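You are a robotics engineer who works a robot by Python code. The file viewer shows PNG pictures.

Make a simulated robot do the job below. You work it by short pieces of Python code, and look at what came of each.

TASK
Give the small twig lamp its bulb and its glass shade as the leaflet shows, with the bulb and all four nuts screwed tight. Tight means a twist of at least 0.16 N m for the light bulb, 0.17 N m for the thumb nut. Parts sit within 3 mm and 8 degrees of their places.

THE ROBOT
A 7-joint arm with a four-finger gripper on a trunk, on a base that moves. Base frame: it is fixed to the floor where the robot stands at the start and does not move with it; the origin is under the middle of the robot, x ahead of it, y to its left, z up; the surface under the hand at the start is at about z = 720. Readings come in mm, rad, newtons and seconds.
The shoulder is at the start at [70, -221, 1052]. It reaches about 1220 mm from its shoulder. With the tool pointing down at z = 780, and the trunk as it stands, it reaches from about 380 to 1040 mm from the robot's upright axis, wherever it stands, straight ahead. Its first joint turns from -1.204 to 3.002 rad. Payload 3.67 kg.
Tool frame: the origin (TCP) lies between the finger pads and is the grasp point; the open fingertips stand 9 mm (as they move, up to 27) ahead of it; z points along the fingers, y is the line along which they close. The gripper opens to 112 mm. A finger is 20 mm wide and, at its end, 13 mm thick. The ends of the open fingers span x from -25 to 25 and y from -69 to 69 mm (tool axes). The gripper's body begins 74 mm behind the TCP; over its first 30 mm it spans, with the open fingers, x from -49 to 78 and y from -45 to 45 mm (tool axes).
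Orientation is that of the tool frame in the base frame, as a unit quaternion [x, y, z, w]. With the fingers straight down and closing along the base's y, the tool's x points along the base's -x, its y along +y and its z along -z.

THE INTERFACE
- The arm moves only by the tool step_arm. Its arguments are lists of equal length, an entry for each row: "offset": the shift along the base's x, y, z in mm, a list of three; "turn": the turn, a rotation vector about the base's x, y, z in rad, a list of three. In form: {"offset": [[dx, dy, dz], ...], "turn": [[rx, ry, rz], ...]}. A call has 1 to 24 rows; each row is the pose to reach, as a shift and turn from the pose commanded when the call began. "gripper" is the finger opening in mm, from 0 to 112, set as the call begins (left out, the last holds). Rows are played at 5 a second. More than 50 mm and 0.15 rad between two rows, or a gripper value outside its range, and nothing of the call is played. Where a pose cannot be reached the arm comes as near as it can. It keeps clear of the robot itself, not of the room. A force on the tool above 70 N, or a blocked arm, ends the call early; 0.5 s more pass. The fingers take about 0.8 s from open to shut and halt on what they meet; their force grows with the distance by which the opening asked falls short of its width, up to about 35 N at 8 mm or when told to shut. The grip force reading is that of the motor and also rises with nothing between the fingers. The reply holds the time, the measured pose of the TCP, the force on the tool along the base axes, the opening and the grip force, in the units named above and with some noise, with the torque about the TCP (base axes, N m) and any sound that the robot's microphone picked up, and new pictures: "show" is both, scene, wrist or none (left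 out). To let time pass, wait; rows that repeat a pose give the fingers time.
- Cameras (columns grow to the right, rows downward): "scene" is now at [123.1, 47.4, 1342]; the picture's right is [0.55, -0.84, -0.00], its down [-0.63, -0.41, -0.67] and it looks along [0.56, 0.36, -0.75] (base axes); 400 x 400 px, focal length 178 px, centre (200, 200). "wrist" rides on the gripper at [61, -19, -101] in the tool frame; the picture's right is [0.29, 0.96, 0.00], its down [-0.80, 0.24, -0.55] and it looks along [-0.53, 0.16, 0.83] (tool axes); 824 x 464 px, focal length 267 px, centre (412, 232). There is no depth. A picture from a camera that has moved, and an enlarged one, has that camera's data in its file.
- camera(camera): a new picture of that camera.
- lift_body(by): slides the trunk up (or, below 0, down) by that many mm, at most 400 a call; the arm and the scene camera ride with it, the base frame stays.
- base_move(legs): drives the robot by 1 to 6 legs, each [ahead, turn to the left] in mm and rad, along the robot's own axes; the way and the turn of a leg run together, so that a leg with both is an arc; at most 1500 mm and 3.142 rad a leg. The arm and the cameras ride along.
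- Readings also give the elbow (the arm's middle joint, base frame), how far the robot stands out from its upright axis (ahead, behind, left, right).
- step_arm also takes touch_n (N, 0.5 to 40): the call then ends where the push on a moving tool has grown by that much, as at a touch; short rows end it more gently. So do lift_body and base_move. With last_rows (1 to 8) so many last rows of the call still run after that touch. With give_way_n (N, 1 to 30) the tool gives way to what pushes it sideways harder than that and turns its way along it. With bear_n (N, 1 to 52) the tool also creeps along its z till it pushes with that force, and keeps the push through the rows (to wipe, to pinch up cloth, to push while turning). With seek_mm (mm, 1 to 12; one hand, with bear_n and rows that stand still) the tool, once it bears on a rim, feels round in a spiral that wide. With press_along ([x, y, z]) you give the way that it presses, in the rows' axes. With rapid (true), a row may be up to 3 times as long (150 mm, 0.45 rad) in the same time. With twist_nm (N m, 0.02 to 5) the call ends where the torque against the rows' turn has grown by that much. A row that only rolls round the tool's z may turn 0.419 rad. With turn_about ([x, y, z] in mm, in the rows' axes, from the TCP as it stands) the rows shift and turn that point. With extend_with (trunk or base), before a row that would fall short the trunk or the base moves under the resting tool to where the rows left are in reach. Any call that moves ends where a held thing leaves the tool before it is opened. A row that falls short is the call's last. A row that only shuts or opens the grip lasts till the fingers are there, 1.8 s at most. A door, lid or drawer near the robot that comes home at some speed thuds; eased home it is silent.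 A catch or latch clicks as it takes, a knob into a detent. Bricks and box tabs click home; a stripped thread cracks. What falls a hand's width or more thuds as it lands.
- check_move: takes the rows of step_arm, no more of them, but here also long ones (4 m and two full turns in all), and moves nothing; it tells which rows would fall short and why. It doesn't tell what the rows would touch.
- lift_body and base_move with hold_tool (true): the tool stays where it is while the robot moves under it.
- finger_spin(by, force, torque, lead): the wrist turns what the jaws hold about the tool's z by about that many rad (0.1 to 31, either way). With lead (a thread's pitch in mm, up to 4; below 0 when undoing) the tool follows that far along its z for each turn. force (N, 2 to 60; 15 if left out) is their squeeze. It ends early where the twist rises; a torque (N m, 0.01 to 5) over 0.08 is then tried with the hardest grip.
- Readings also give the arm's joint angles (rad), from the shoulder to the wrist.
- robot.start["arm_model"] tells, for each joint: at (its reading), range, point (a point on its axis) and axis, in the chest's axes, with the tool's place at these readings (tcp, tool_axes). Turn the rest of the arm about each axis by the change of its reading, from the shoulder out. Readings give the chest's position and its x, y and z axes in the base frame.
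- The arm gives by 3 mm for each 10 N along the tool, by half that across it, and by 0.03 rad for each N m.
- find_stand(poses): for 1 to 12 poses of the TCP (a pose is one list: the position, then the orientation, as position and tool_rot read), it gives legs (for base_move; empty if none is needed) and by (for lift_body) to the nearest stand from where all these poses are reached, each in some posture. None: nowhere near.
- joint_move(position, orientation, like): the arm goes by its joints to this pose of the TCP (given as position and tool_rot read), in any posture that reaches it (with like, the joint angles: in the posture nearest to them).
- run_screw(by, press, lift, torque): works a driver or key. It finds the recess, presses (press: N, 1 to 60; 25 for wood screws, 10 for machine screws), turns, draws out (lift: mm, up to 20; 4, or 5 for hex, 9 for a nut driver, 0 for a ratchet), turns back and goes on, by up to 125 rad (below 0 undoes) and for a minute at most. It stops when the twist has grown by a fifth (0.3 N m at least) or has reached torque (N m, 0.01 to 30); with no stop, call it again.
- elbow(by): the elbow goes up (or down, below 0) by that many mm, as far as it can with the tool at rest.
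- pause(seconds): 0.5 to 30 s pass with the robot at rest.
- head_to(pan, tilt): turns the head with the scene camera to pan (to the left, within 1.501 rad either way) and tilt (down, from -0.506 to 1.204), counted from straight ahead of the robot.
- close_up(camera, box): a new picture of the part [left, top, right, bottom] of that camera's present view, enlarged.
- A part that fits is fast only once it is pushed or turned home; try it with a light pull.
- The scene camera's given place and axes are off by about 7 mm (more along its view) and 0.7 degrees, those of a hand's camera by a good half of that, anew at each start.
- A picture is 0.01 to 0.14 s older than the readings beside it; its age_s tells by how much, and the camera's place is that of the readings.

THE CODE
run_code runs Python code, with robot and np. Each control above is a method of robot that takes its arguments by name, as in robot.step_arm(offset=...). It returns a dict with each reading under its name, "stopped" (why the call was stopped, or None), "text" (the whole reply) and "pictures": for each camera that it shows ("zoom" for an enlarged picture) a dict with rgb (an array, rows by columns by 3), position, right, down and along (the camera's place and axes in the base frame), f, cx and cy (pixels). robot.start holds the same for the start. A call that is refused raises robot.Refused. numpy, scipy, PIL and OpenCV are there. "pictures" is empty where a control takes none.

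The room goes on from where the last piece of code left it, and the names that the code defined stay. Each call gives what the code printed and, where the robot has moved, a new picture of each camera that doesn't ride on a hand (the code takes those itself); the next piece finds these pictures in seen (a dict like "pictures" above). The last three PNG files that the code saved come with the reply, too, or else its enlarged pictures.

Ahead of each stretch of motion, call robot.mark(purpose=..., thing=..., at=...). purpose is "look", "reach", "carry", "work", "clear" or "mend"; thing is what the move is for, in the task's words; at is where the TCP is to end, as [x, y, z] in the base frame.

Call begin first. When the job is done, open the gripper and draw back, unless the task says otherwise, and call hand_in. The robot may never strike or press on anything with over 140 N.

Request:
begin()

```text
The code runs in /workdir/runs/start0.
clock: 0.0
position: [435.4, 316.8, 1160.1]
tool_rot: [0.001, 1.0, 0.001, 0.0]
ft_force: [0.0, -0.3, -0.3]
ft_torque: [0.02, 0.0, 0.03]
opening: 111.8
grasp_force: 0.1
joint angles: [2.138, -0.054, 1.73, 1.66, 2.147, 1.627, -1.363]
elbow: [503.1, -158.0, 1335.4]
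trunk travel left (down, up): [-500.0, 340.0]
robot x, y, heading: [1.7, 1.7, 0.004]
stands out: [592.0, 280.0, 395.0, 300.0]
chest position: [1.1, 0.5, 1052.1]
chest axes: [[1.0, 0.0, -0.0002], [0.0, 1.0, 0.0001], [0.0002, -0.0001, 1.0]]
head pan, tilt: [0.576, 0.841]
at 0 s; pictures: scene
```

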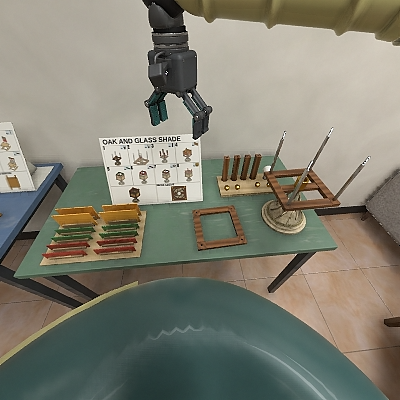

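```python
from PIL import Image
print(robot.start.keys())
print(robot.start["arm_model"])
def save(p,name,scale=1):
    im=Image.fromarray(p['rgb'])
    if scale!=1: im=im.resize((int(im.width*scale),int(im.height*scale)),Image.LANCZOS)
    im.save(name)
r=robot.close_up(camera='scene',box=[95,125,210,210]); z=r['pictures']['zoom']; print(z['rgb'].shape,{k:v for k,v in z.items() if k!='rgb'}); save(z,'a.png')
r=robot.close_up(camera='scene',box=[205,115,385,245]); save(r['pictures']['zoom'],'b.png')
r=robot.camera(camera='wrist'); save(r['pictures']['wrist'],'c.png')
```

```text
dict_keys(['stopped', 'text', 'clock', 'position', 'tool_rot', 'ft_force', 'ft_torque', 'opening', 'grasp_force', 'joint angles', 'elbow', 'trunk travel left (down, up)', 'robot x, y, heading', 'stands out', 'chest position', 'chest axes', 'head pan, tilt', 'pictures', 'arm_model'])
{'at': [2.13855, -0.05393, 1.73014, 1.65981, 2.14658, 1.62752, -1.36363], 'range': [[-1.15192, 2.96706], [-0.40143, 2.56563], [-2.56563, 2.56563], [0.03491, 2.51327], [-2.86234, 2.86234], [-2.00713, 2.00713], [-3.00197, 3.00197]], 'point': [[69.8, -136.1, 0.1], [69.8, -221.4, 0.1], [201.1, -213.0, 83.9], [502.8, -157.3, 283.3], [501.6, -2.1, 311.9], [434.8, 316.9, 330.5], [434.9, 316.9, 275.5]], 'axis': [[0.0, -1.0, 0.0001], [0.5379, 0.0, -0.843], [0.8418, 0.0539, 0.5371], [-0.5239, -0.1584, 0.8369], [-0.2045, 0.9772, 0.0569], [-0.9788, -0.2048, -0.0008], [0.0007, 0.0004, -1.0]], 'slides': [False, False, False, False, False, False, False], 'tcp': [435.0, 317.0, 109.0], 'tool_axes': [[-1.0, 0.0009, -0.0007], [0.0009, 1.0, 0.0004], [0.0007, 0.0004, -1.0]]}
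(400, 400, 3) {'position': array([ 123.1,   47.4, 1342. ]), 'right': array([ 5.453e-01, -8.382e-01, -1.000e-04]), 'down': array([-0.6253, -0.4066, -0.6661]), 'along': array([ 0.5583,  0.3633, -0.7459]), 'f': 619.0, 'cx': 365.2, 'cy': 313.0, 'age_s': 0.045}
at 0 s; pictures: a.png, b.png, c.png
```

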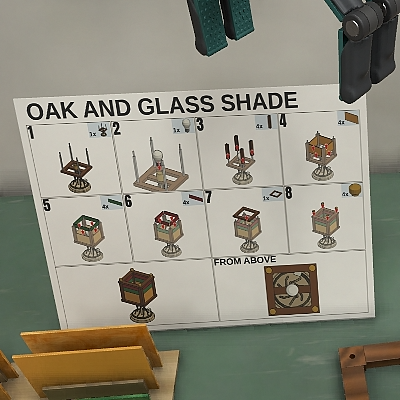

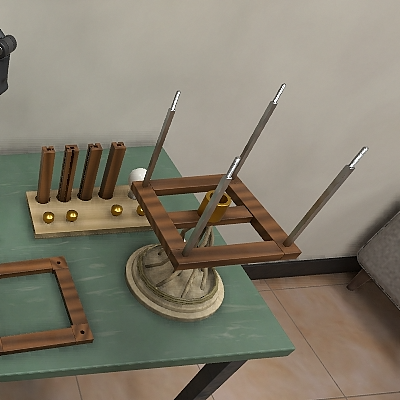

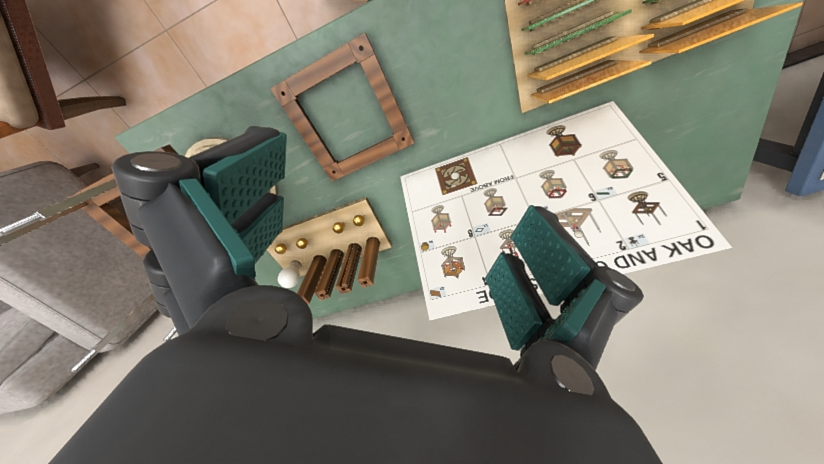

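```python
def zoom(cam,box,name=None,scale=1):
    r=robot.close_up(camera=cam,box=list(box)); z=r['pictures']['zoom']
    if name: save(z,name,scale)
    return z
def mosaic(zs,name,cols=2,scale=1):
    ims=[z['rgb'] for z in zs]
    h=max(i.shape[0] for i in ims); w=max(i.shape[1] for i in ims)
    rows=(len(ims)+cols-1)//cols
    M=np.zeros((rows*h,cols*w,3),np.uint8)
    for k,i in enumerate(ims):
        M[(k//cols)*h:(k//cols)*h+i.shape[0],(k%cols)*w:(k%cols)*w+i.shape[1]]=i
    im=Image.fromarray(M)
    if scale!=1: im=im.resize((int(im.width*scale),int(im.height*scale)),Image.LANCZOS)
    im.save(name)
zoom('scene',[100,138,154,192],'a.png',2.5)
zoom('scene',[148,135,202,189],'b.png',2.5)
zoom('scene',[115,175,200,215],'c.png',2.5)
```

```text
at 0 s; pictures: a.png, b.png, c.png
```

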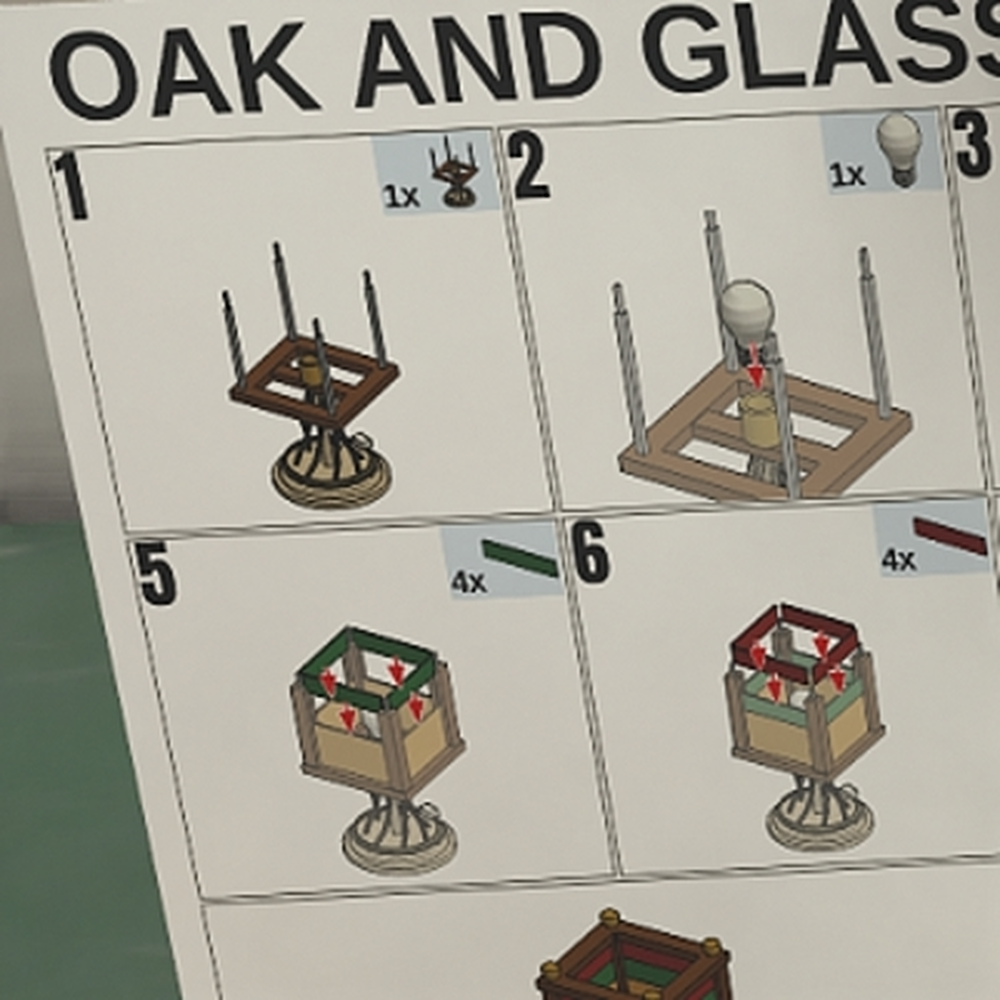

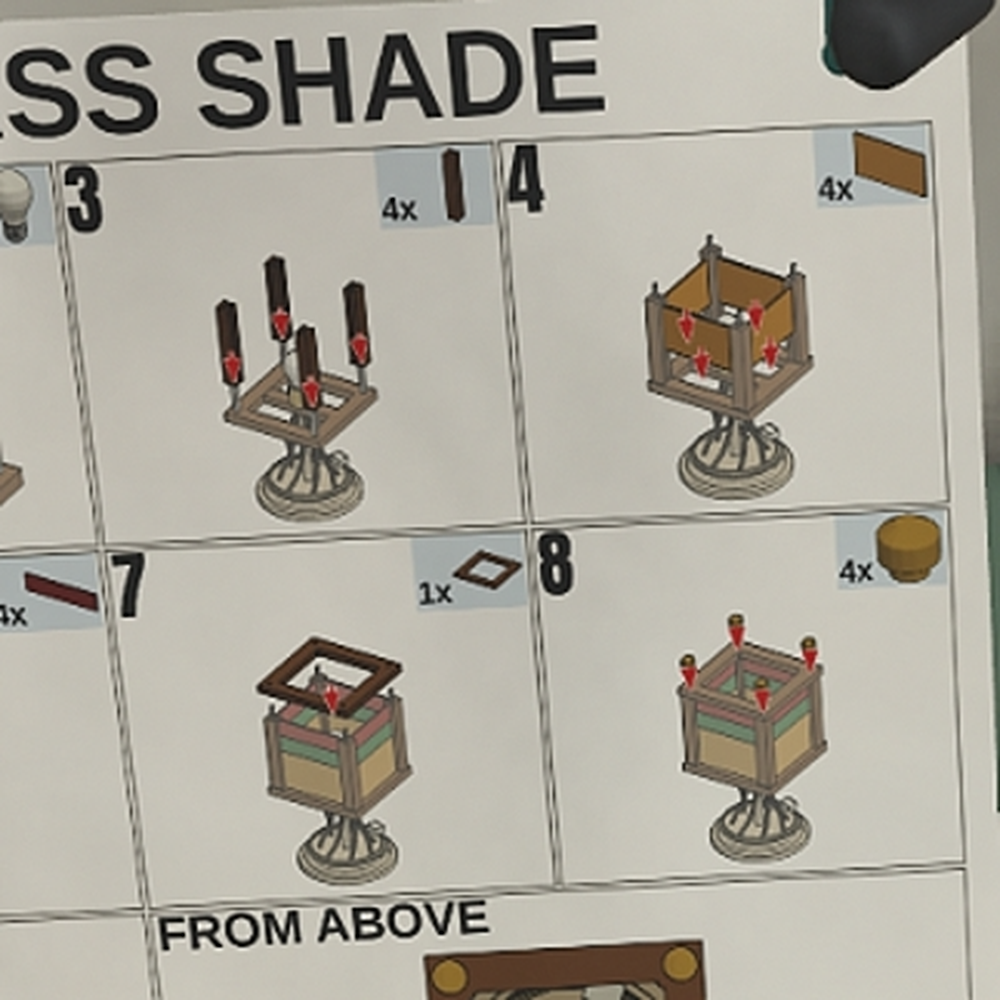

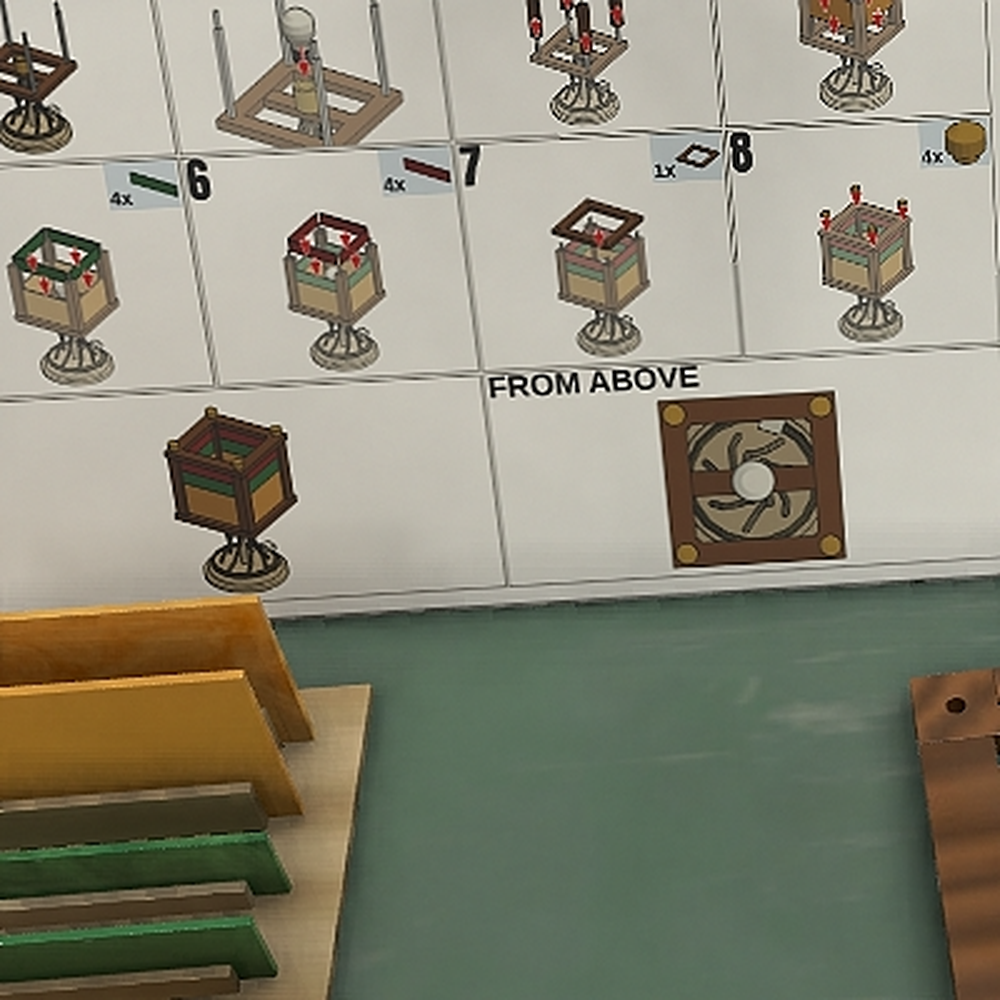

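```python
zoom('scene',[35,195,155,275],'a.png',2.5)
zoom('scene',[212,145,282,205],'b.png',2.5)
zoom('scene',[185,195,255,260],'c.png',2.5)
```

```text
at 0 s; pictures: a.png, b.png, c.png
```

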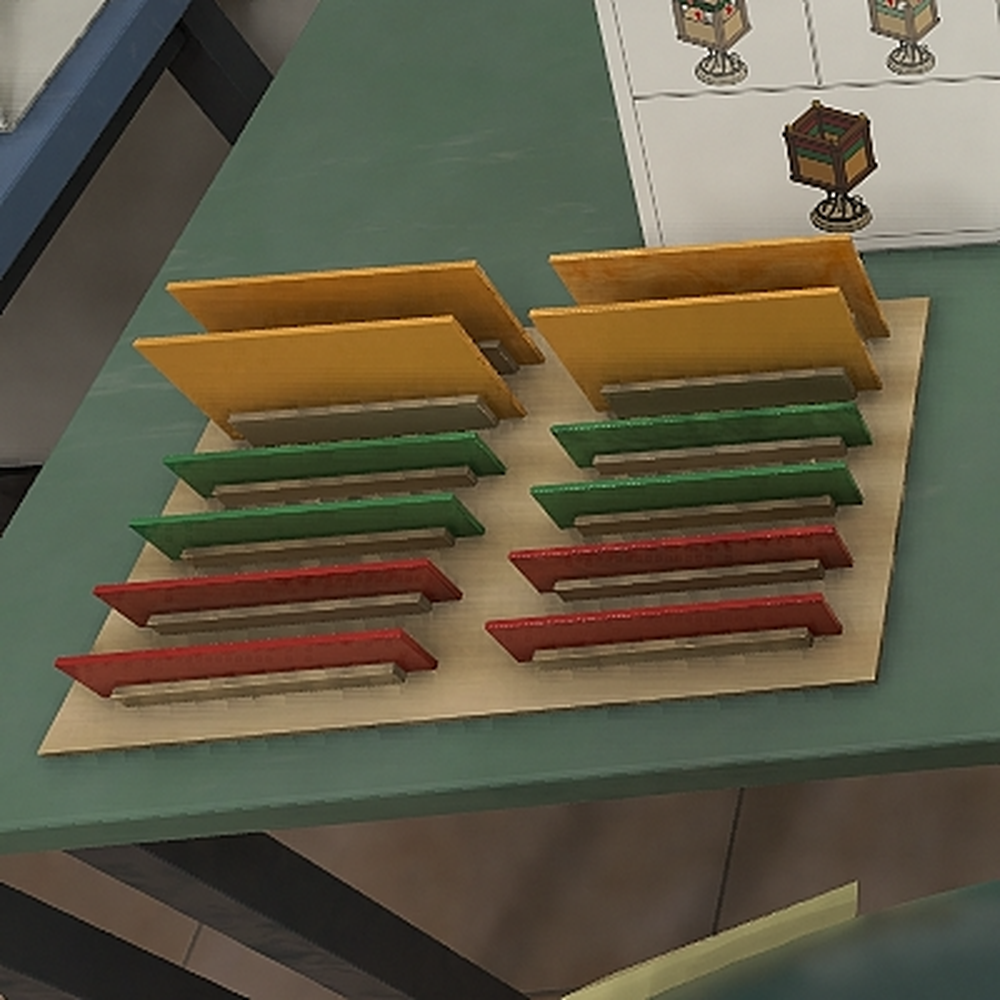

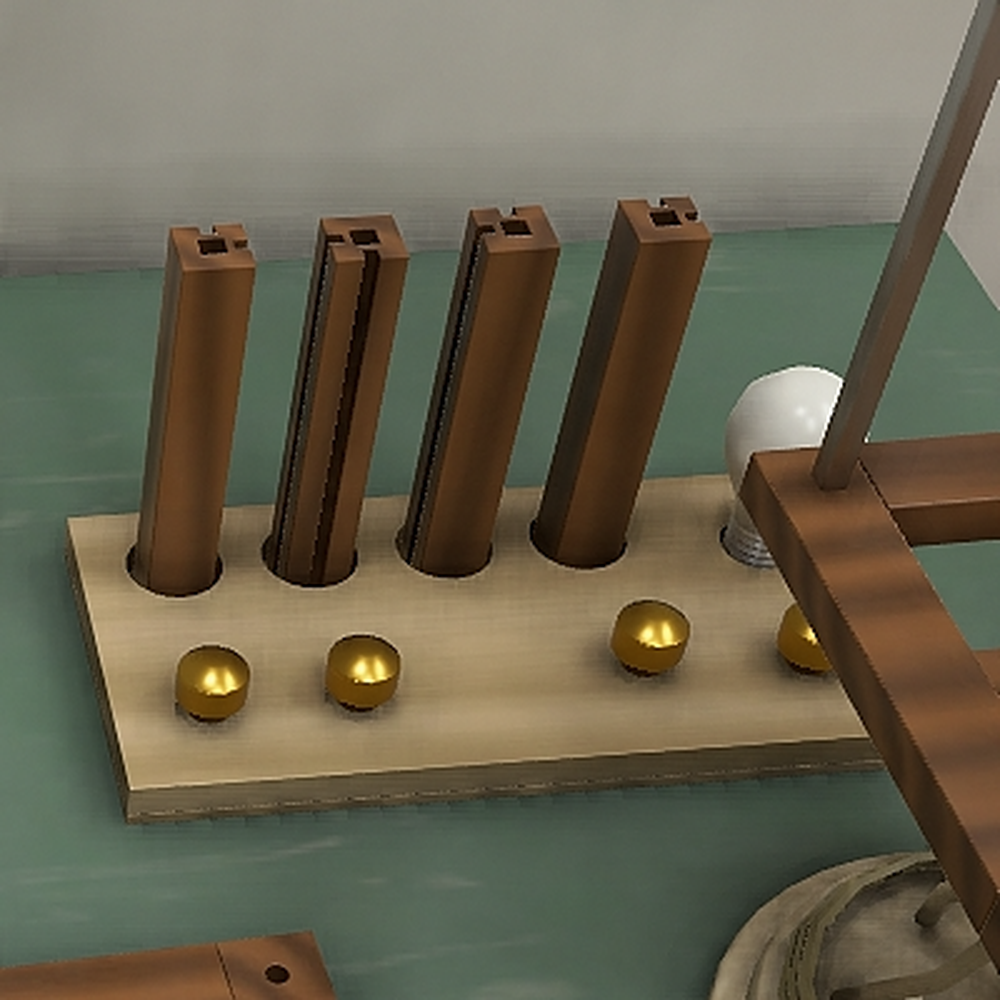

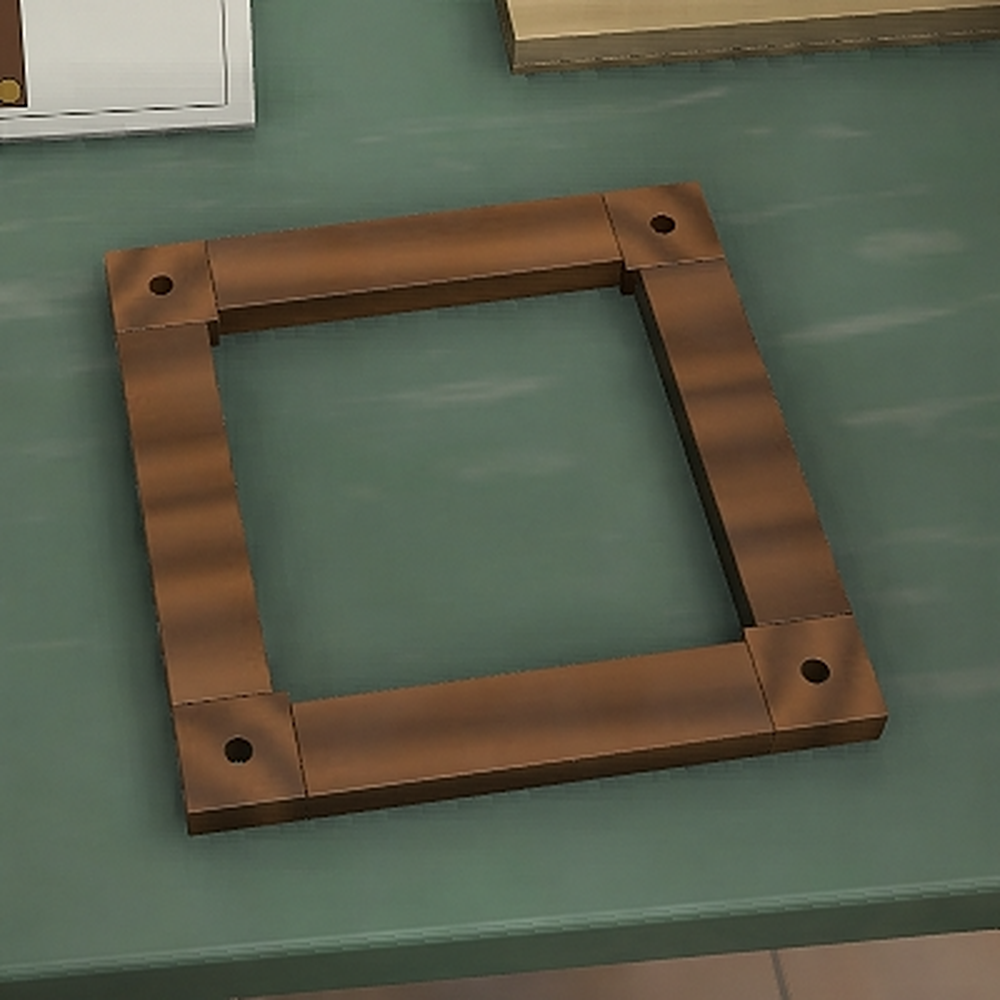

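```python
zoom('scene',[255,150,345,240],'a.png',2.5)
z=zoom('wrist',[255,190,405,310],'b.png',1.6); print(z['rgb'].shape,{k:v for k,v in z.items() if k!='rgb'})
zoom('wrist',[495,0,810,130],'c.png',1.6)
```

```text
(464, 824, 3) {'position': array([ 373. ,  298.1, 1260.8]), 'right': array([-0.287 ,  0.958 ,  0.0019]), 'down': array([0.7978, 0.238 , 0.554 ]), 'along': array([ 0.5302,  0.1605, -0.8325]), 'f': 1033.7, 'cx': 729.1, 'cy': 162.4, 'age_s': 0.044}
at 0 s; pictures: a.png, b.png, c.png
```

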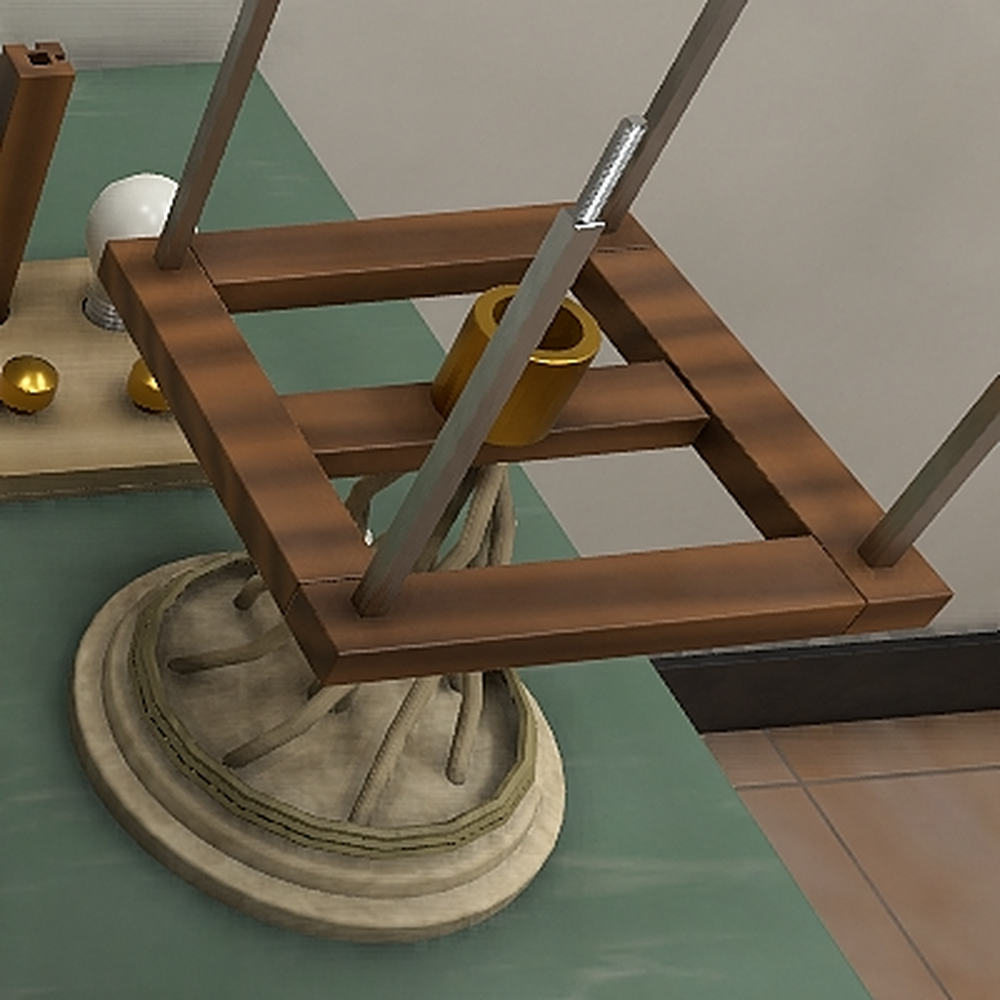

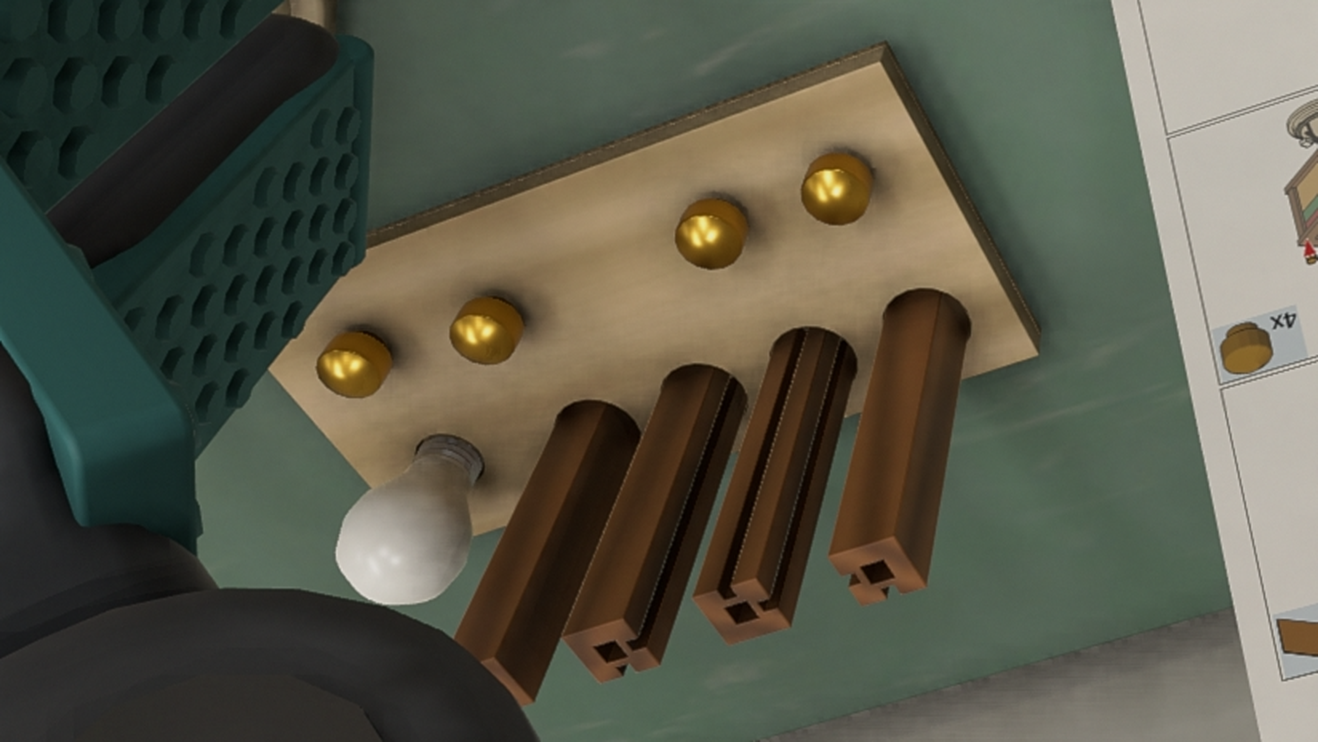

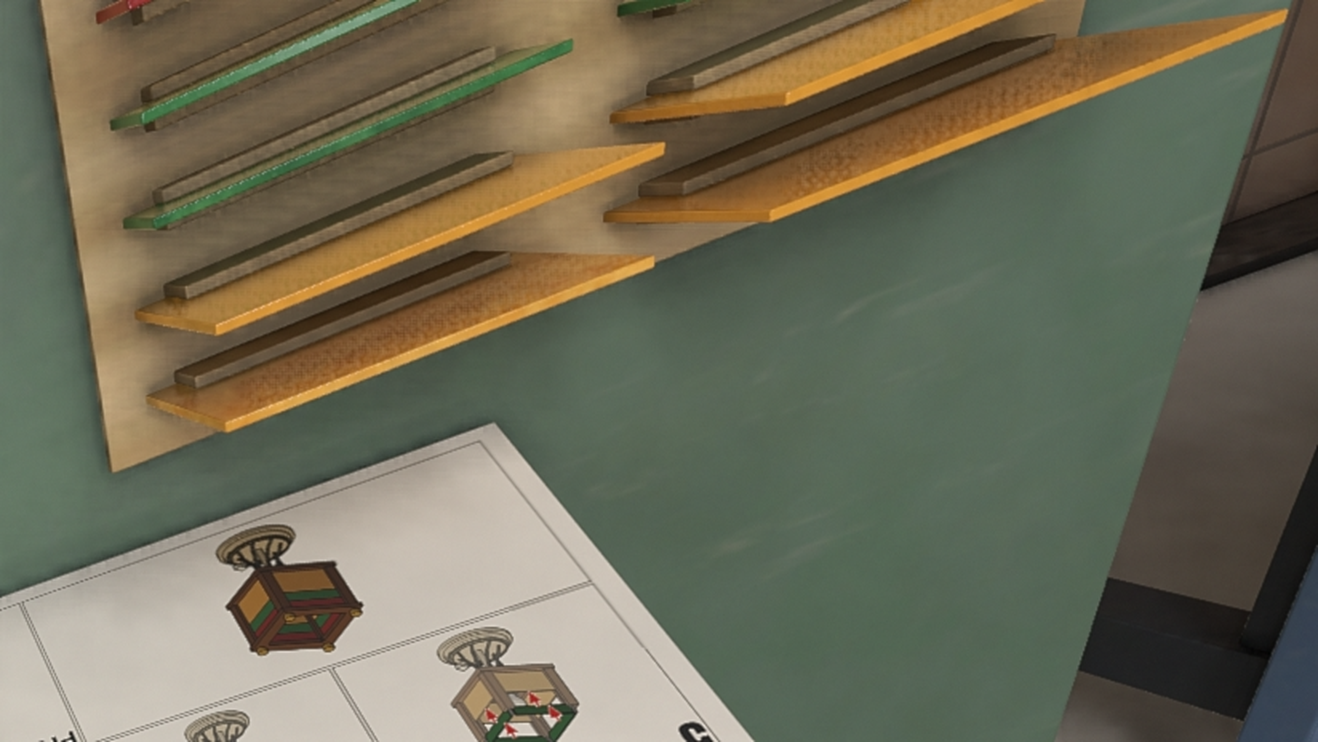

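```python
import time, cv2, pickle
from scipy.spatial.transform import Rotation as Rot
from scipy.optimize import least_squares
np.set_printoptions(precision=2,suppress=True,linewidth=160)
t=time.time()
z=zoom('scene',[100,100,100+400/6,100+400/6]); print(time.time()-t,z['f'],z['cx'],z['cy'])
t=time.time()
z=zoom('wrist',[100,100,100+824/6,100+464/6]); print(time.time()-t,z['f'],z['cx'],z['cy'])
z=zoom('wrist',[100,100,100+824/4,100+464/4]); print(time.time()-t,z['f'],z['cx'],z['cy'])
r=robot.camera(camera='wrist'); print({k:v for k,v in r['pictures']['wrist'].items() if k!='rgb'}); print({k:v for k,v in r.items() if k!='pictures'})
r=robot.camera(camera='scene'); print({k:v for k,v in r['pictures']['scene'].items() if k!='rgb'})
r=robot.close_up(camera='scene',box=[0,0,100,100]); print({k:v for k,v in r.items() if k!='pictures'})
```

```text
3.787362813949585 1067.2 599.7 599.7
2.70731258392334 1604.4 1872.5 792.2
14.114686012268066 1069.3 1248.0 528.0
{'position': array([ 373. ,  298.1, 1260.8]), 'right': array([-0.29,  0.96,  0.  ]), 'down': array([0.8 , 0.24, 0.55]), 'along': array([ 0.53,  0.16, -0.83]), 'f': 267.3, 'cx': 412.0, 'cy': 232.0, 'age_s': 0.044}
{'stopped': None, 'text': 'taken', 'taken': ''}
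{'position': array([ 123.1,   47.4, 1342. ]), 'right': array([ 0.55, -0.84, -0.  ]), 'down': array([-0.63, -0.41, -0.67]), 'along': array([ 0.56,  0.36, -0.75]), 'f': 178.0, 'cx': 200.0, 'cy': 200.0, 'age_s': 0.045}
{'stopped': None, 'text': '4.00 times; it has an f, cx and cy of its own', '4.00 times; it has an f, cx and cy of its own': ''}
at 0 s; pictures: 015_zoom.png, 016_zoom.png, 019_zoom.png
```

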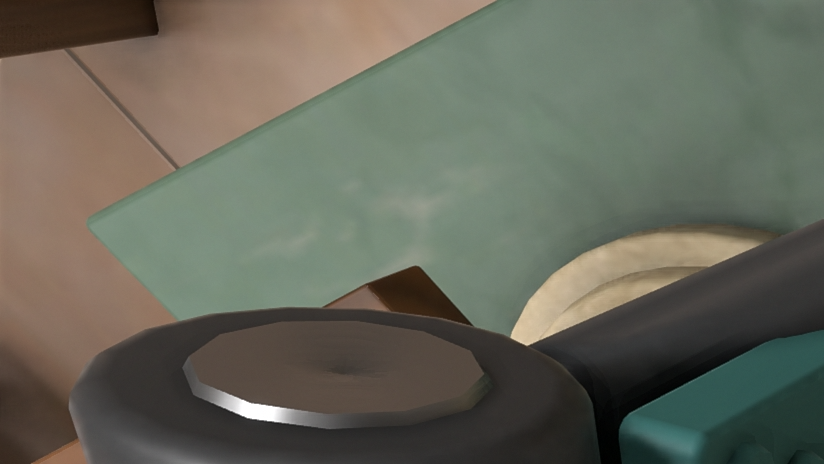

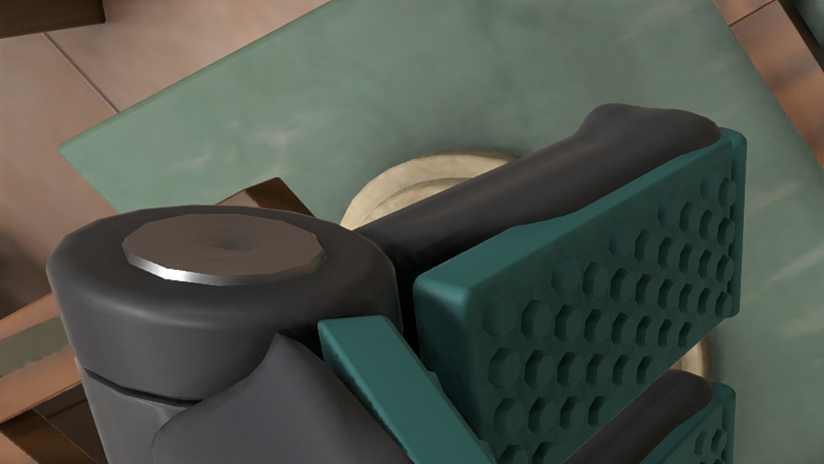

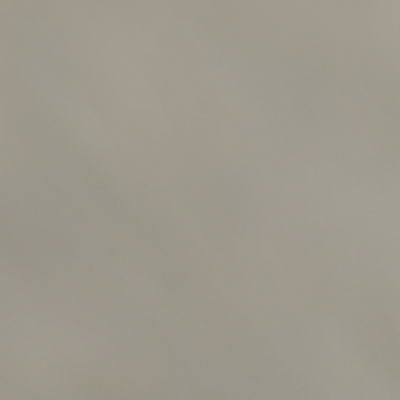

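```python
S0=robot.camera(camera='scene')['pictures']['scene']; W0=robot.camera(camera='wrist')['pictures']['wrist']
def ray(p,u,v):
    d=np.array(p['along'])+np.array(p['right'])*(u-p['cx'])/p['f']+np.array(p['down'])*(v-p['cy'])/p['f']
    return np.array(p['position'],float),d/np.linalg.norm(d)
def onz(p,u,v,z):
    o,d=ray(p,u,v); return o+d*(z-o[2])/d[2]
def proj(p,X):
    X=np.asarray(X,float); d=X-np.array(p['position'])
    a=d@np.array(p['along']); return np.stack([p['cx']+p['f']*(d@np.array(p['right']))/a,p['cy']+p['f']*(d@np.array(p['down']))/a],-1)
def tri(obs):
    A=np.zeros((3,3));b=np.zeros(3);rs=[]
    for p,u,v in obs:
        o,d=ray(p,u,v);M=np.eye(3)-np.outer(d,d);A+=M;b+=M@o;rs.append((o,M))
    X=np.linalg.solve(A,b); return X,[round(float(np.linalg.norm(M@(X-o))),2) for o,M in rs]
sb=lambda U,V:(S0,212+U/14.286,140+V/14.286)
wb=lambda U,V:(W0,223.45+U*213.1/1318,190+V*120/742)
for n,a,b in [('post1',(212,246),(879,572)),('post2',(364,236),(740,612)),('post3',(514,227),(610,652)),
   ('nut1',(212,678),(837,190)),('nut2',(363,667),(711,235)),('nut3',(650,632),(486,332)),('bulb',(795,440),(403,540)),
   ('board corner near',(127,791),(881,62)),('board corner far',(67,517),(1038,353))]:
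    print(n,*tri([sb(*a),wb(*b)]))
sc=lambda U,V:(S0,185+U/14.286,192.5+V/14.286)
for U,V in [(161,285),(662,224),(815,671),(238,750)]:
    print('frame hole',onz(*sc(U,V),730))
sa=lambda U,V:(S0,35+U/8.333,175+V/8.333)
for U,V in [(38,754),(876,681),(929,298)]: print('rack',onz(*sa(U,V),723))
wc=lambda U,V:(W0,495+U*315/1318,65-371*315/1318+V*315/1318)
print(tri([sa(929,298),wc(112,471)]))
print(tri([sa(851,238),wc(226,428)]),tri([sa(551,257),wc(654,262)]))
print(tri([sa(838,289),wc(217,330)]),tri([sa(529,311),wc(664,149)]))
print(tri([sa(474,262),wc(770,216)]),tri([sa(166,285),wc(1287,16)]))
print(tri([sa(856,405),wc(159,222)]),tri([sa(551,428),wc(572,45)]))
sl=lambda U,V:(S0,255+U/11.11,150+V/11.11)
for zz in (860,880,900):
    P=np.array([onz(*sl(U,V),zz) for U,V in [(170,262),(610,227),(877,558),(372,606)]]); print(zz,P,np.linalg.norm(P-np.roll(P,1,0),axis=1),P.mean(0))
print(onz(*sl(318,745),725))
for u,v in [(78,168),(280,156),(339,249),(14,277)]: print(onz(S0,u,v,720))
```

```text
post1 [768.79 319.8  864.97] [1.16, 1.16]
post2 [794.76 279.19 869.42] [1.54, 1.54]
post3 [823.72 240.43 871.01] [1.84, 1.84]
nut1 [705.85 273.73 746.6 ] [0.33, 0.33]
nut2 [736.99 233.   748.16] [0.03, 0.03]
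nut3 [802.67 157.79 751.41] [0.4, 0.4]
bulb [882.36 144.26 786.91] [1.49, 1.49]
board corner near [658.43 278.47 731.07] [0.11, 0.11]
board corner far [770.05 364.16 728.62] [0.26, 0.26]
frame hole [511.65 319.56 730.  ]
frame hole [616.13 202.69 730.  ]
frame hole [498.72  98.86 730.  ]
frame hole [394.4  216.55 730.  ]
rack [ 21.12 652.89 723.  ]
rack [236.55 380.56 723.  ]
rack [403.85 512.53 723.  ]
(array([371.12, 470.76, 787.79]), [7.16, 7.16])
(array([349.97, 476.97, 848.93]), [6.29, 6.29]) (array([273.48, 578.49, 846.84]), [3.93, 3.93])
(array([327.41, 460.9 , 847.47]), [5.7, 5.7]) (array([250.25, 563.38, 843.99]), [3.64, 3.64])
(array([253.97, 604.29, 845.93]), [3.18, 3.18]) (array([174.98, 711.2 , 839.73]), [2.37, 2.37])
(array([303.07, 442.69, 804.72]), [7.23, 7.23]) (array([225.77, 544.68, 801.08]), [4.17, 4.17])
860 [[ 768.52  116.37  860.  ]
 [ 880.92  -18.38  860.  ]
 [ 747.74 -125.52  860.  ]
 [ 636.97    7.13  860.  ]] [171.   175.47 170.93 172.82] [758.54  -5.1  860.  ]
880 [[ 741.74  113.51  880.  ]
 [ 849.47  -15.65  880.  ]
 [ 721.82 -118.35  880.  ]
 [ 615.64    8.8   880.  ]] [163.91 168.19 163.83 165.65] [732.17  -2.92 880.  ]
900 [[ 714.96  110.65  900.  ]
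 [ 818.03  -12.92  900.  ]
 [ 695.9  -111.17  900.  ]
 [ 594.32   10.47  900.  ]] [156.81 160.91 156.74 158.48] [705.8   -0.74 900.  ]
[698.03  -5.51 725.  ]
[ 418.13 1051.7   720.  ]
[1148.13  140.59  720.  ]
[ 666.56 -222.44  720.  ]
[-46.55 687.05 720.  ]
at 0 s; pictures: none, as the robot has not moved
```

```python
np.set_printoptions(precision=4,suppress=True,linewidth=170)
print({k:v for k,v in W0.items() if k!='rgb'})
print({k:v for k,v in robot.start.items() if k not in('pictures','arm_model','text')})
print(robot.start['pictures'].keys())
Rt=Rot.from_quat(robot.start['tool_rot']).as_matrix()
Rc=np.stack([W0['right'],W0['down'],W0['along']],1)
print(Rt.T@Rc, Rt.T@(W0['position']-np.array(robot.start['position'])))
wc=lambda U,V:(W0,495+U*315/1318,V*315/1318)
np.set_printoptions(precision=1)
print(tri([sa(929,298),wc(112,471)]))
print(tri([sa(851,238),wc(226,428)]),tri([sa(551,257),wc(654,262)]))
print(tri([sa(838,289),wc(217,330)]),tri([sa(529,311),wc(664,149)]))
print(tri([sa(474,262),wc(770,216)]),tri([sa(166,285),wc(1287,16)]))
print(tri([sa(856,405),wc(159,222)]),tri([sa(551,428),wc(572,45)]))
def Ryaw(psi):
    c,s=np.cos(np.radians(psi)),np.sin(np.radians(psi))
    return np.array([[c,s,0],[s,-c,0],[0,0,-1.]])
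p0=np.array(robot.start['position'])
for name,P,psi in [('bulb',(850,140,790),129),('bulb',(850,140,790),-51),('lamp',(698,-5,1200),129),('lamp',(698,-5,1200),40),('lamp',(698,-5,1200),-50),('lamp',(698,-5,1200),220),('lampfar',(815,-13,1220),129),('lampnear',(590,10,1220),129),('rack',(60,620,760),129),('rack',(200,690,810),129),('rack',(190,460,760),129)]:
    d=np.array(P)-p0; t=np.radians(psi-180)
    n=4
    r=robot.check_move(offset=[list(d*k/n) for k in range(1,n+1)],turn=[[0,0,t*k/n] for k in range(1,n+1)])
    print(name,P,psi,r['text'])
```

```text
{'position': array([ 373. ,  298.1, 1260.8]), 'right': array([-0.287 ,  0.958 ,  0.0019]), 'down': array([0.7978, 0.238 , 0.554 ]), 'along': array([ 0.5302,  0.1605, -0.8325]), 'f': 267.3, 'cx': 412.0, 'cy': 232.0, 'age_s': 0.044}
{'stopped': None, 'clock': 0.0, 'position': [435.4, 316.8, 1160.1], 'tool_rot': [0.001, 1.0, 0.001, 0.0], 'ft_force': [0.0, -0.3, -0.3], 'ft_torque': [0.02, 0.0, 0.03], 'opening': 111.8, 'grasp_force': 0.1, 'joint angles': [2.138, -0.054, 1.73, 1.66, 2.147, 1.627, -1.363], 'elbow': [503.1, -158.0, 1335.4], 'trunk travel left (down, up)': [-500.0, 340.0], 'robot x, y, heading': [1.7, 1.7, 0.004], 'stands out': [592.0, 280.0, 395.0, 300.0], 'chest position': [1.1, 0.5, 1052.1], 'chest axes': [[1.0, 0.0, -0.0002], [0.0, 1.0, 0.0001], [0.0002, -0.0001, 1.0]], 'head pan, tilt': [0.576, 0.841]}
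dict_keys(['scene', 'wrist'])
[[ 0.2889 -0.7973 -0.5299]
 [ 0.9574  0.2407  0.1599]
 [ 0.     -0.5535  0.8328]] [  62.3627  -18.6233 -100.7373]
(array([403.5, 519.2, 719.3]), [4.1, 4.1])
(array([374.1, 519.1, 798. ]), [4.89, 4.89]) (array([286.4, 627.4, 803.3]), [5.88, 5.88])
(array([347. , 497. , 801.9]), [4.31, 4.31]) (array([259.9, 606.3, 804.5]), [5.44, 5.44])
(array([264.5, 654.2, 804.3]), [5.72, 5.72]) (array([177.7, 763.7, 805.1]), [6.73, 6.73])
(array([320.3, 475.8, 756.4]), [5.47, 5.47]) (array([233.7, 585.5, 757.9]), [5.42, 5.42])
bulb (850, 140, 790) 129 every row is in reach
bulb (850, 140, 790) -51 every row is in reach
lamp (698, -5, 1200) 129 every row is in reach
lamp (698, -5, 1200) 40 every row is in reach
lamp (698, -5, 1200) -50 every row is in reach
lamp (698, -5, 1200) 220 every row is in reach
lampfar (815, -13, 1220) 129 every row is in reach
lampnear (590, 10, 1220) 129 every row is in reach
rack (60, 620, 760) 129 would fall short: row 2, 3, 4 (row 2: joint 2 at its end (1 is at the shoulder); short by 39.0 mm and 0.052 rad; no clear posture reaches the last pose from here; with extend_with the robot looks for a place from which the rows are in reach)
rack (200, 690, 810) 129 would fall short: row 2, 3, 4 (row 2: joint 2 at its end (1 is at the shoulder); short by 46.0 mm and 0.07 rad; no clear posture reaches the last pose from here; with extend_with the robot looks for a place from which the rows are in reach)
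rack (190, 460, 760) 129 would fall short: row 3, 4 (row 3: joint 2 at its end (1 is at the shoulder); short by 16.0 mm and 0.017 rad; no clear posture reaches the last pose from here; it does with the base -100.0 mm ahead and 0.0 to the left and the trunk moved by 150.0; it does with the tool turned by [0.052, 0.524, 0.0] rad about the base axes; with extend_with the robot looks for a place from which the rows are in reach)
at 0 s; pictures: scene
```

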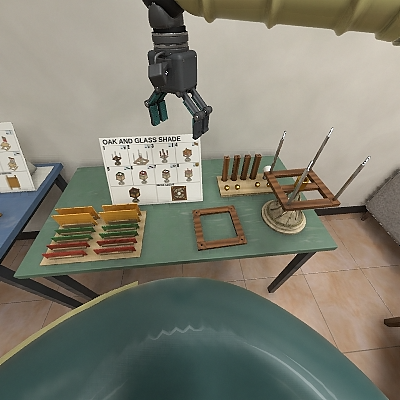

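```python
key=[('bulb',(850,140,790),129),('lampfar',(815,-13,1220),129),('lampnear',(590,10,1220),129),('lampright',(695,-111,1220),129),('lampright',(695,-111,1060),40),
 ('amberL',(221,709,810),129),('redL',(95,595,765),129),('redR',(205,455,765),129),('frame',(450,160,745),129),('post',(745,310,850),129),('nut',(690,270,760),129)]
print(robot.find_stand(poses=[list(P)+list(Rot.from_matrix(Ryaw(psi)).as_quat()) for n,P,psi in key]))
for th in (0.5,0.7,0.9):
    Rz=Rot.from_rotvec([0,0,-th]).as_matrix()
    print('--- turn',th)
    for name,P,psi in key:
        d=Rz@np.array(P,float)-p0; t=np.radians(psi-180)-th
        hi=d.copy(); hi[2]=max(d[2],-100)
        r=robot.check_move(offset=[list(hi/2),list(hi),list(d)],turn=[[0,0,t/2],[0,0,t],[0,0,t]])
        print(name,(d+p0).round(),r['text'][:230])
```

```text
{'stopped': None, 'text': 'legs: [[0.0, -1.571], [-75.0, 0.0], [0.0, 2.094]]\nby: 100.0', 'legs': [[0.0, -1.571], [-75.0, 0.0], [0.0, 2.094]], 'by': 100.0, 'pictures': {}}
--- turn 0.5
bulb [ 813. -285.  790.] every row is in reach
lampfar [ 709. -402. 1220.] every row is in reach
lampnear [ 523. -274. 1220.] every row is in reach
lampright [ 557. -431. 1220.] every row is in reach
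lampright [ 557. -431. 1060.] every row is in reach
amberL [534. 516. 810.] would fall short: row 2, 3 (row 2: joint 2 at its end (1 is at the shoulder); short by 25.0 mm and 0.14 rad; no clear posture reaches the last pose from here; it does with the tool turned by [0.157, 0.209, 0.0] rad about the base 
redL [369. 477. 765.] would fall short: row 3 (row 3: joint 2 at its end (1 is at the shoulder); short by 135.0 mm and 0.0 rad; the last pose is in reach with the trunk moved by 50.0 mm; with extend_with the robot looks for a place from which the rows 
redR [398. 301. 765.] every row is in reach
frame [472. -75. 745.] every row is in reach
post [802. -85. 850.] every row is in reach
nut [735. -94. 760.] every row is in reach
--- turn 0.7
bulb [ 740. -441.  790.] every row is in reach
lampfar [ 615. -535. 1220.] every row is in reach
lampnear [ 458. -372. 1220.] every row is in reach
lampright [ 460. -533. 1220.] would fall short: row 2, 3 (row 2: joint 1, 6 at its end (1 is at the shoulder); short by 84.0 mm and 0.157 rad; another posture of the arm reaches the last pose; with extend_with the robot looks for a place from which the rows ar
lampright [ 460. -533. 1060.] every row is in reach
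amberL [626. 400. 810.] every row is in reach
redL [456. 394. 765.] every row is in reach
redR [450. 216. 765.] every row is in reach
frame [ 447. -168.  745.] every row is in reach
post [ 770. -243.  850.] every row is in reach
nut [ 702. -238.  760.] every row is in reach
--- turn 0.9
bulb [ 638. -579.  790.] every row is in reach
lampfar [ 496. -646. 1220.] would fall short: row 2, 3 (row 2: joint 1, 6 at its end (1 is at the shoulder); short by 161.0 mm and 0.297 rad; another posture of the arm reaches the last pose; with extend_with the robot looks for a place from which the rows a
lampnear [ 375. -456. 1220.] would fall short: row 2, 3 (row 2: joint 1, 6 at its end (1 is at the shoulder); short by 75.0 mm and 0.157 rad; another posture of the arm reaches the last pose; with extend_with the robot looks for a place from which the rows ar
lampright [ 345. -613. 1220.] would fall short: row 2, 3 (row 2: joint 1, 6 at its end (1 is at the shoulder); short by 238.0 mm and 0.454 rad; another posture of the arm reaches the last pose; with extend_with the robot looks for a place from which the rows a
lampright [ 345. -613. 1060.] would fall short: row 2, 3 (row 2: joint 6 at its end (1 is at the shoulder); short by 209.0 mm and 0.75 rad; another posture of the arm reaches the last pose; with extend_with the robot looks for a place from which the rows are i
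amberL [693. 268. 810.] every row is in reach
redL [525. 295. 765.] every row is in reach
redR [484. 122. 765.] every row is in reach
frame [ 405. -253.  745.] would fall short: row 3 (row 3: joint 4 at its end (1 is at the shoulder); short by 259.0 mm and 0.0 rad; the last pose is in reach with the trunk moved by 100.0 mm; with extend_with the robot looks for a place from which the rows
post [ 706. -391.  850.] every row is in reach
nut [ 640. -373.  760.] every row is in reach
at 0 s; pictures: scene
```

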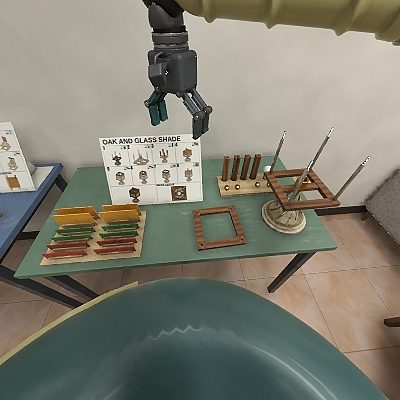

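```python
key2=key+[('amberL',(221,709,810),-51),('redL',(95,595,765),-51),('bulb',(850,140,790),-51),('lampleft',(715,110,1220),-51),('lampnear',(590,10,1080),220),('lampright',(695,-111,1220),220),('lampright',(695,-111,1220),-51),('lampright',(695,-111,1220),39)]
for th,lift in ((0.68,150),(0.68,220)):
    Rz=Rot.from_rotvec([0,0,-th]).as_matrix()
    print('--- turn',th,lift)
    for name,P,psi in key2:
        d=Rz@np.array(P,float)-p0-[0,0,lift]; t=np.radians(psi-180)-th
        hi=d.copy(); hi[2]=max(d[2],-lift)
        r=robot.check_move(offset=[list(hi/2),list(hi),list(d)],turn=[[0,0,t/2],[0,0,t],[0,0,t]])
        print(name,psi,(d+p0).round(),r['text'][:200])
```

```text
--- turn 0.68 150
bulb 129 [ 749. -426.  640.] every row is in reach
lampfar 129 [ 626. -523. 1070.] every row is in reach
lampnear 129 [ 465. -363. 1070.] every row is in reach
lampright 129 [ 471. -523. 1070.] would fall short: row 2, 3 (row 2: joint 1, 6 at its end (1 is at the shoulder); short by 7.0 mm and 0.017 rad; another posture of the arm reaches the last pose; with extend_with the robot looks for a
lampright 40 [ 471. -523.  910.] every row is in reach
amberL 129 [618. 412. 660.] every row is in reach
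redL 129 [448. 403. 615.] every row is in reach
redR 129 [446. 225. 615.] every row is in reach
frame 129 [ 451. -159.  595.] every row is in reach
post 129 [ 774. -227.  700.] every row is in reach
nut 129 [ 706. -224.  610.] every row is in reach
amberL -51 [618. 412. 660.] every row is in reach
redL -51 [448. 403. 615.] would fall short: row 2, 3 (row 2: the arm would meet the robot's body; short by 4.0 mm and 0.105 rad; another posture of the arm reaches the last pose; with extend_with the robot looks for a place fr
bulb -51 [ 749. -426.  640.] every row is in reach
lampleft -51 [ 625. -364. 1070.] every row is in reach
lampnear 220 [ 465. -363.  930.] every row is in reach
lampright 220 [ 471. -523. 1070.] would fall short: row 2, 3 (row 2: joint 1, 6 at its end (1 is at the shoulder); short by 7.0 mm and 0.0 rad; another posture of the arm reaches the last pose; with extend_with the robot looks for a p
lampright -51 [ 471. -523. 1070.] would fall short: row 2, 3 (row 2: joint 1, 6 at its end (1 is at the shoulder); short by 5.0 mm and 0.017 rad; another posture of the arm reaches the last pose; with extend_with the robot looks for a
lampright 39 [ 471. -523. 1070.] would fall short: row 2, 3 (row 2: joint 1, 6 at its end (1 is at the shoulder); short by 6.0 mm and 0.017 rad; another posture of the arm reaches the last pose; with extend_with the robot looks for a
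--- turn 0.68 220
bulb 129 [ 749. -426.  570.] every row is in reach
lampfar 129 [ 626. -523. 1000.] every row is in reach
lampnear 129 [ 465. -363. 1000.] every row is in reach
lampright 129 [ 471. -523. 1000.] every row is in reach
lampright 40 [ 471. -523.  840.] every row is in reach
amberL 129 [618. 412. 590.] every row is in reach
redL 129 [448. 403. 545.] every row is in reach
redR 129 [446. 225. 545.] every row is in reach
frame 129 [ 451. -159.  525.] every row is in reach
post 129 [ 774. -227.  630.] every row is in reach
nut 129 [ 706. -224.  540.] every row is in reach
amberL -51 [618. 412. 590.] every row is in reach
redL -51 [448. 403. 545.] would fall short: row 2, 3 (row 2: the arm would meet the robot's body; short by 8.0 mm and 0.157 rad; another posture of the arm reaches the last pose; with extend_with the robot looks for a place fr
bulb -51 [ 749. -426.  570.] every row is in reach
lampleft -51 [ 625. -364. 1000.] every row is in reach
lampnear 220 [ 465. -363.  860.] every row is in reach
lampright 220 [ 471. -523. 1000.] every row is in reach
lampright -51 [ 471. -523. 1000.] every row is in reach
lampright 39 [ 471. -523. 1000.] every row is in reach
at 0 s; pictures: scene
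```

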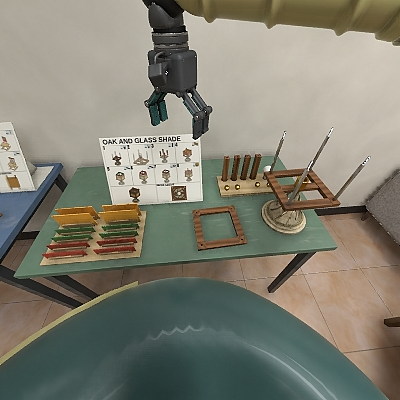

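```python
V={}
def big(cam,k,box=None,name=None):
    W,H=(824,464) if cam=='wrist' else (400,400)
    tw,th=W/k,H/k
    if box is None: box=[0,0,W,H]
    nx=int(np.ceil((box[2]-box[0])/tw-1e-6)); ny=int(np.ceil((box[3]-box[1])/th-1e-6))
    x0=min(max(0,round((box[0]+box[2])/2-nx*tw/2)),W-nx*tw); y0=min(max(0,round((box[1]+box[3])/2-ny*th/2)),H-ny*th)
    M=np.zeros((ny*H,nx*W,3),np.uint8); out=None; dev=0
    for j in range(ny):
        for i in range(nx):
            b=[x0+i*tw,y0+j*th,min(W,x0+(i+1)*tw),min(H,y0+(j+1)*th)]
            z=robot.close_up(camera=cam,box=b)['pictures']['zoom']
            if out is None: out=dict(z)
            else:
                dx=out['cx']-i*W-z['cx']; dy=out['cy']-j*H-z['cy']; dev=max(dev,abs(dx),abs(dy),abs(z['f']-out['f']))
            M[j*H:(j+1)*H,i*W:(i+1)*W]=z['rgb']
    if dev>0.25: print('tile mismatch',dev)
    out['rgb']=M; out['cam']=cam
    if name: V[name]=out
    return out
t=time.time()
w=big('wrist',4,[206,0,824,348],'w0'); print(w['rgb'].shape,w['f'],w['cx'],w['cy'],time.time()-t)
s=big('scene',5,[210,115,370,275],'s0'); print(s['rgb'].shape,s['f'],s['cx'],s['cy'],time.time()-t)
s=big('scene',5,[30,115,190,275],'s0b')
LOG=[]
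def brief(r):
    return {k:r.get(k) for k in ('stopped','clock','position','tool_rot','ft_force','ft_torque','opening','grasp_force','joint angles','elbow')}
robot.mark(purpose='reach',thing='bulb',at=[850,140,790])
r=robot.lift_body(by=220,hold_tool=True); print(r['text']); LOG.append(r)
```

```text
(1392, 2472, 3) 1069.3 824.0 928.0 14.943467378616333
(800, 800, 3) 889.8 -50.0 425.0 17.59404444694519
clock: 3.9
position: [436.4, 317.6, 1160.4]
tool_rot: [0.0, 1.0, 0.001, 0.0]
ft_force: [-0.7, -0.3, 0.0]
ft_torque: [0.02, -0.01, 0.01]
opening: 111.8
grasp_force: 0.1
joint angles: [1.955, -0.08, 1.503, 1.854, 1.915, 1.377, -1.255]
elbow: [547.4, -143.9, 1460.7]
trunk travel left (down, up): [-720.0, 120.0]
robot x, y, heading: [1.7, 1.7, 0.004]
stands out: [639.0, 280.0, 395.0, 300.0]
chest position: [0.3, 1.2, 1271.3]
chest axes: [[1.0, 0.0, -0.0002], [0.0, 1.0, 0.0], [0.0002, 0.0, 1.0]]
head pan, tilt: [0.576, 0.841]
at 4 s; pictures: scene, 122_zoom.png, 123_zoom.png, 124_zoom.png
```

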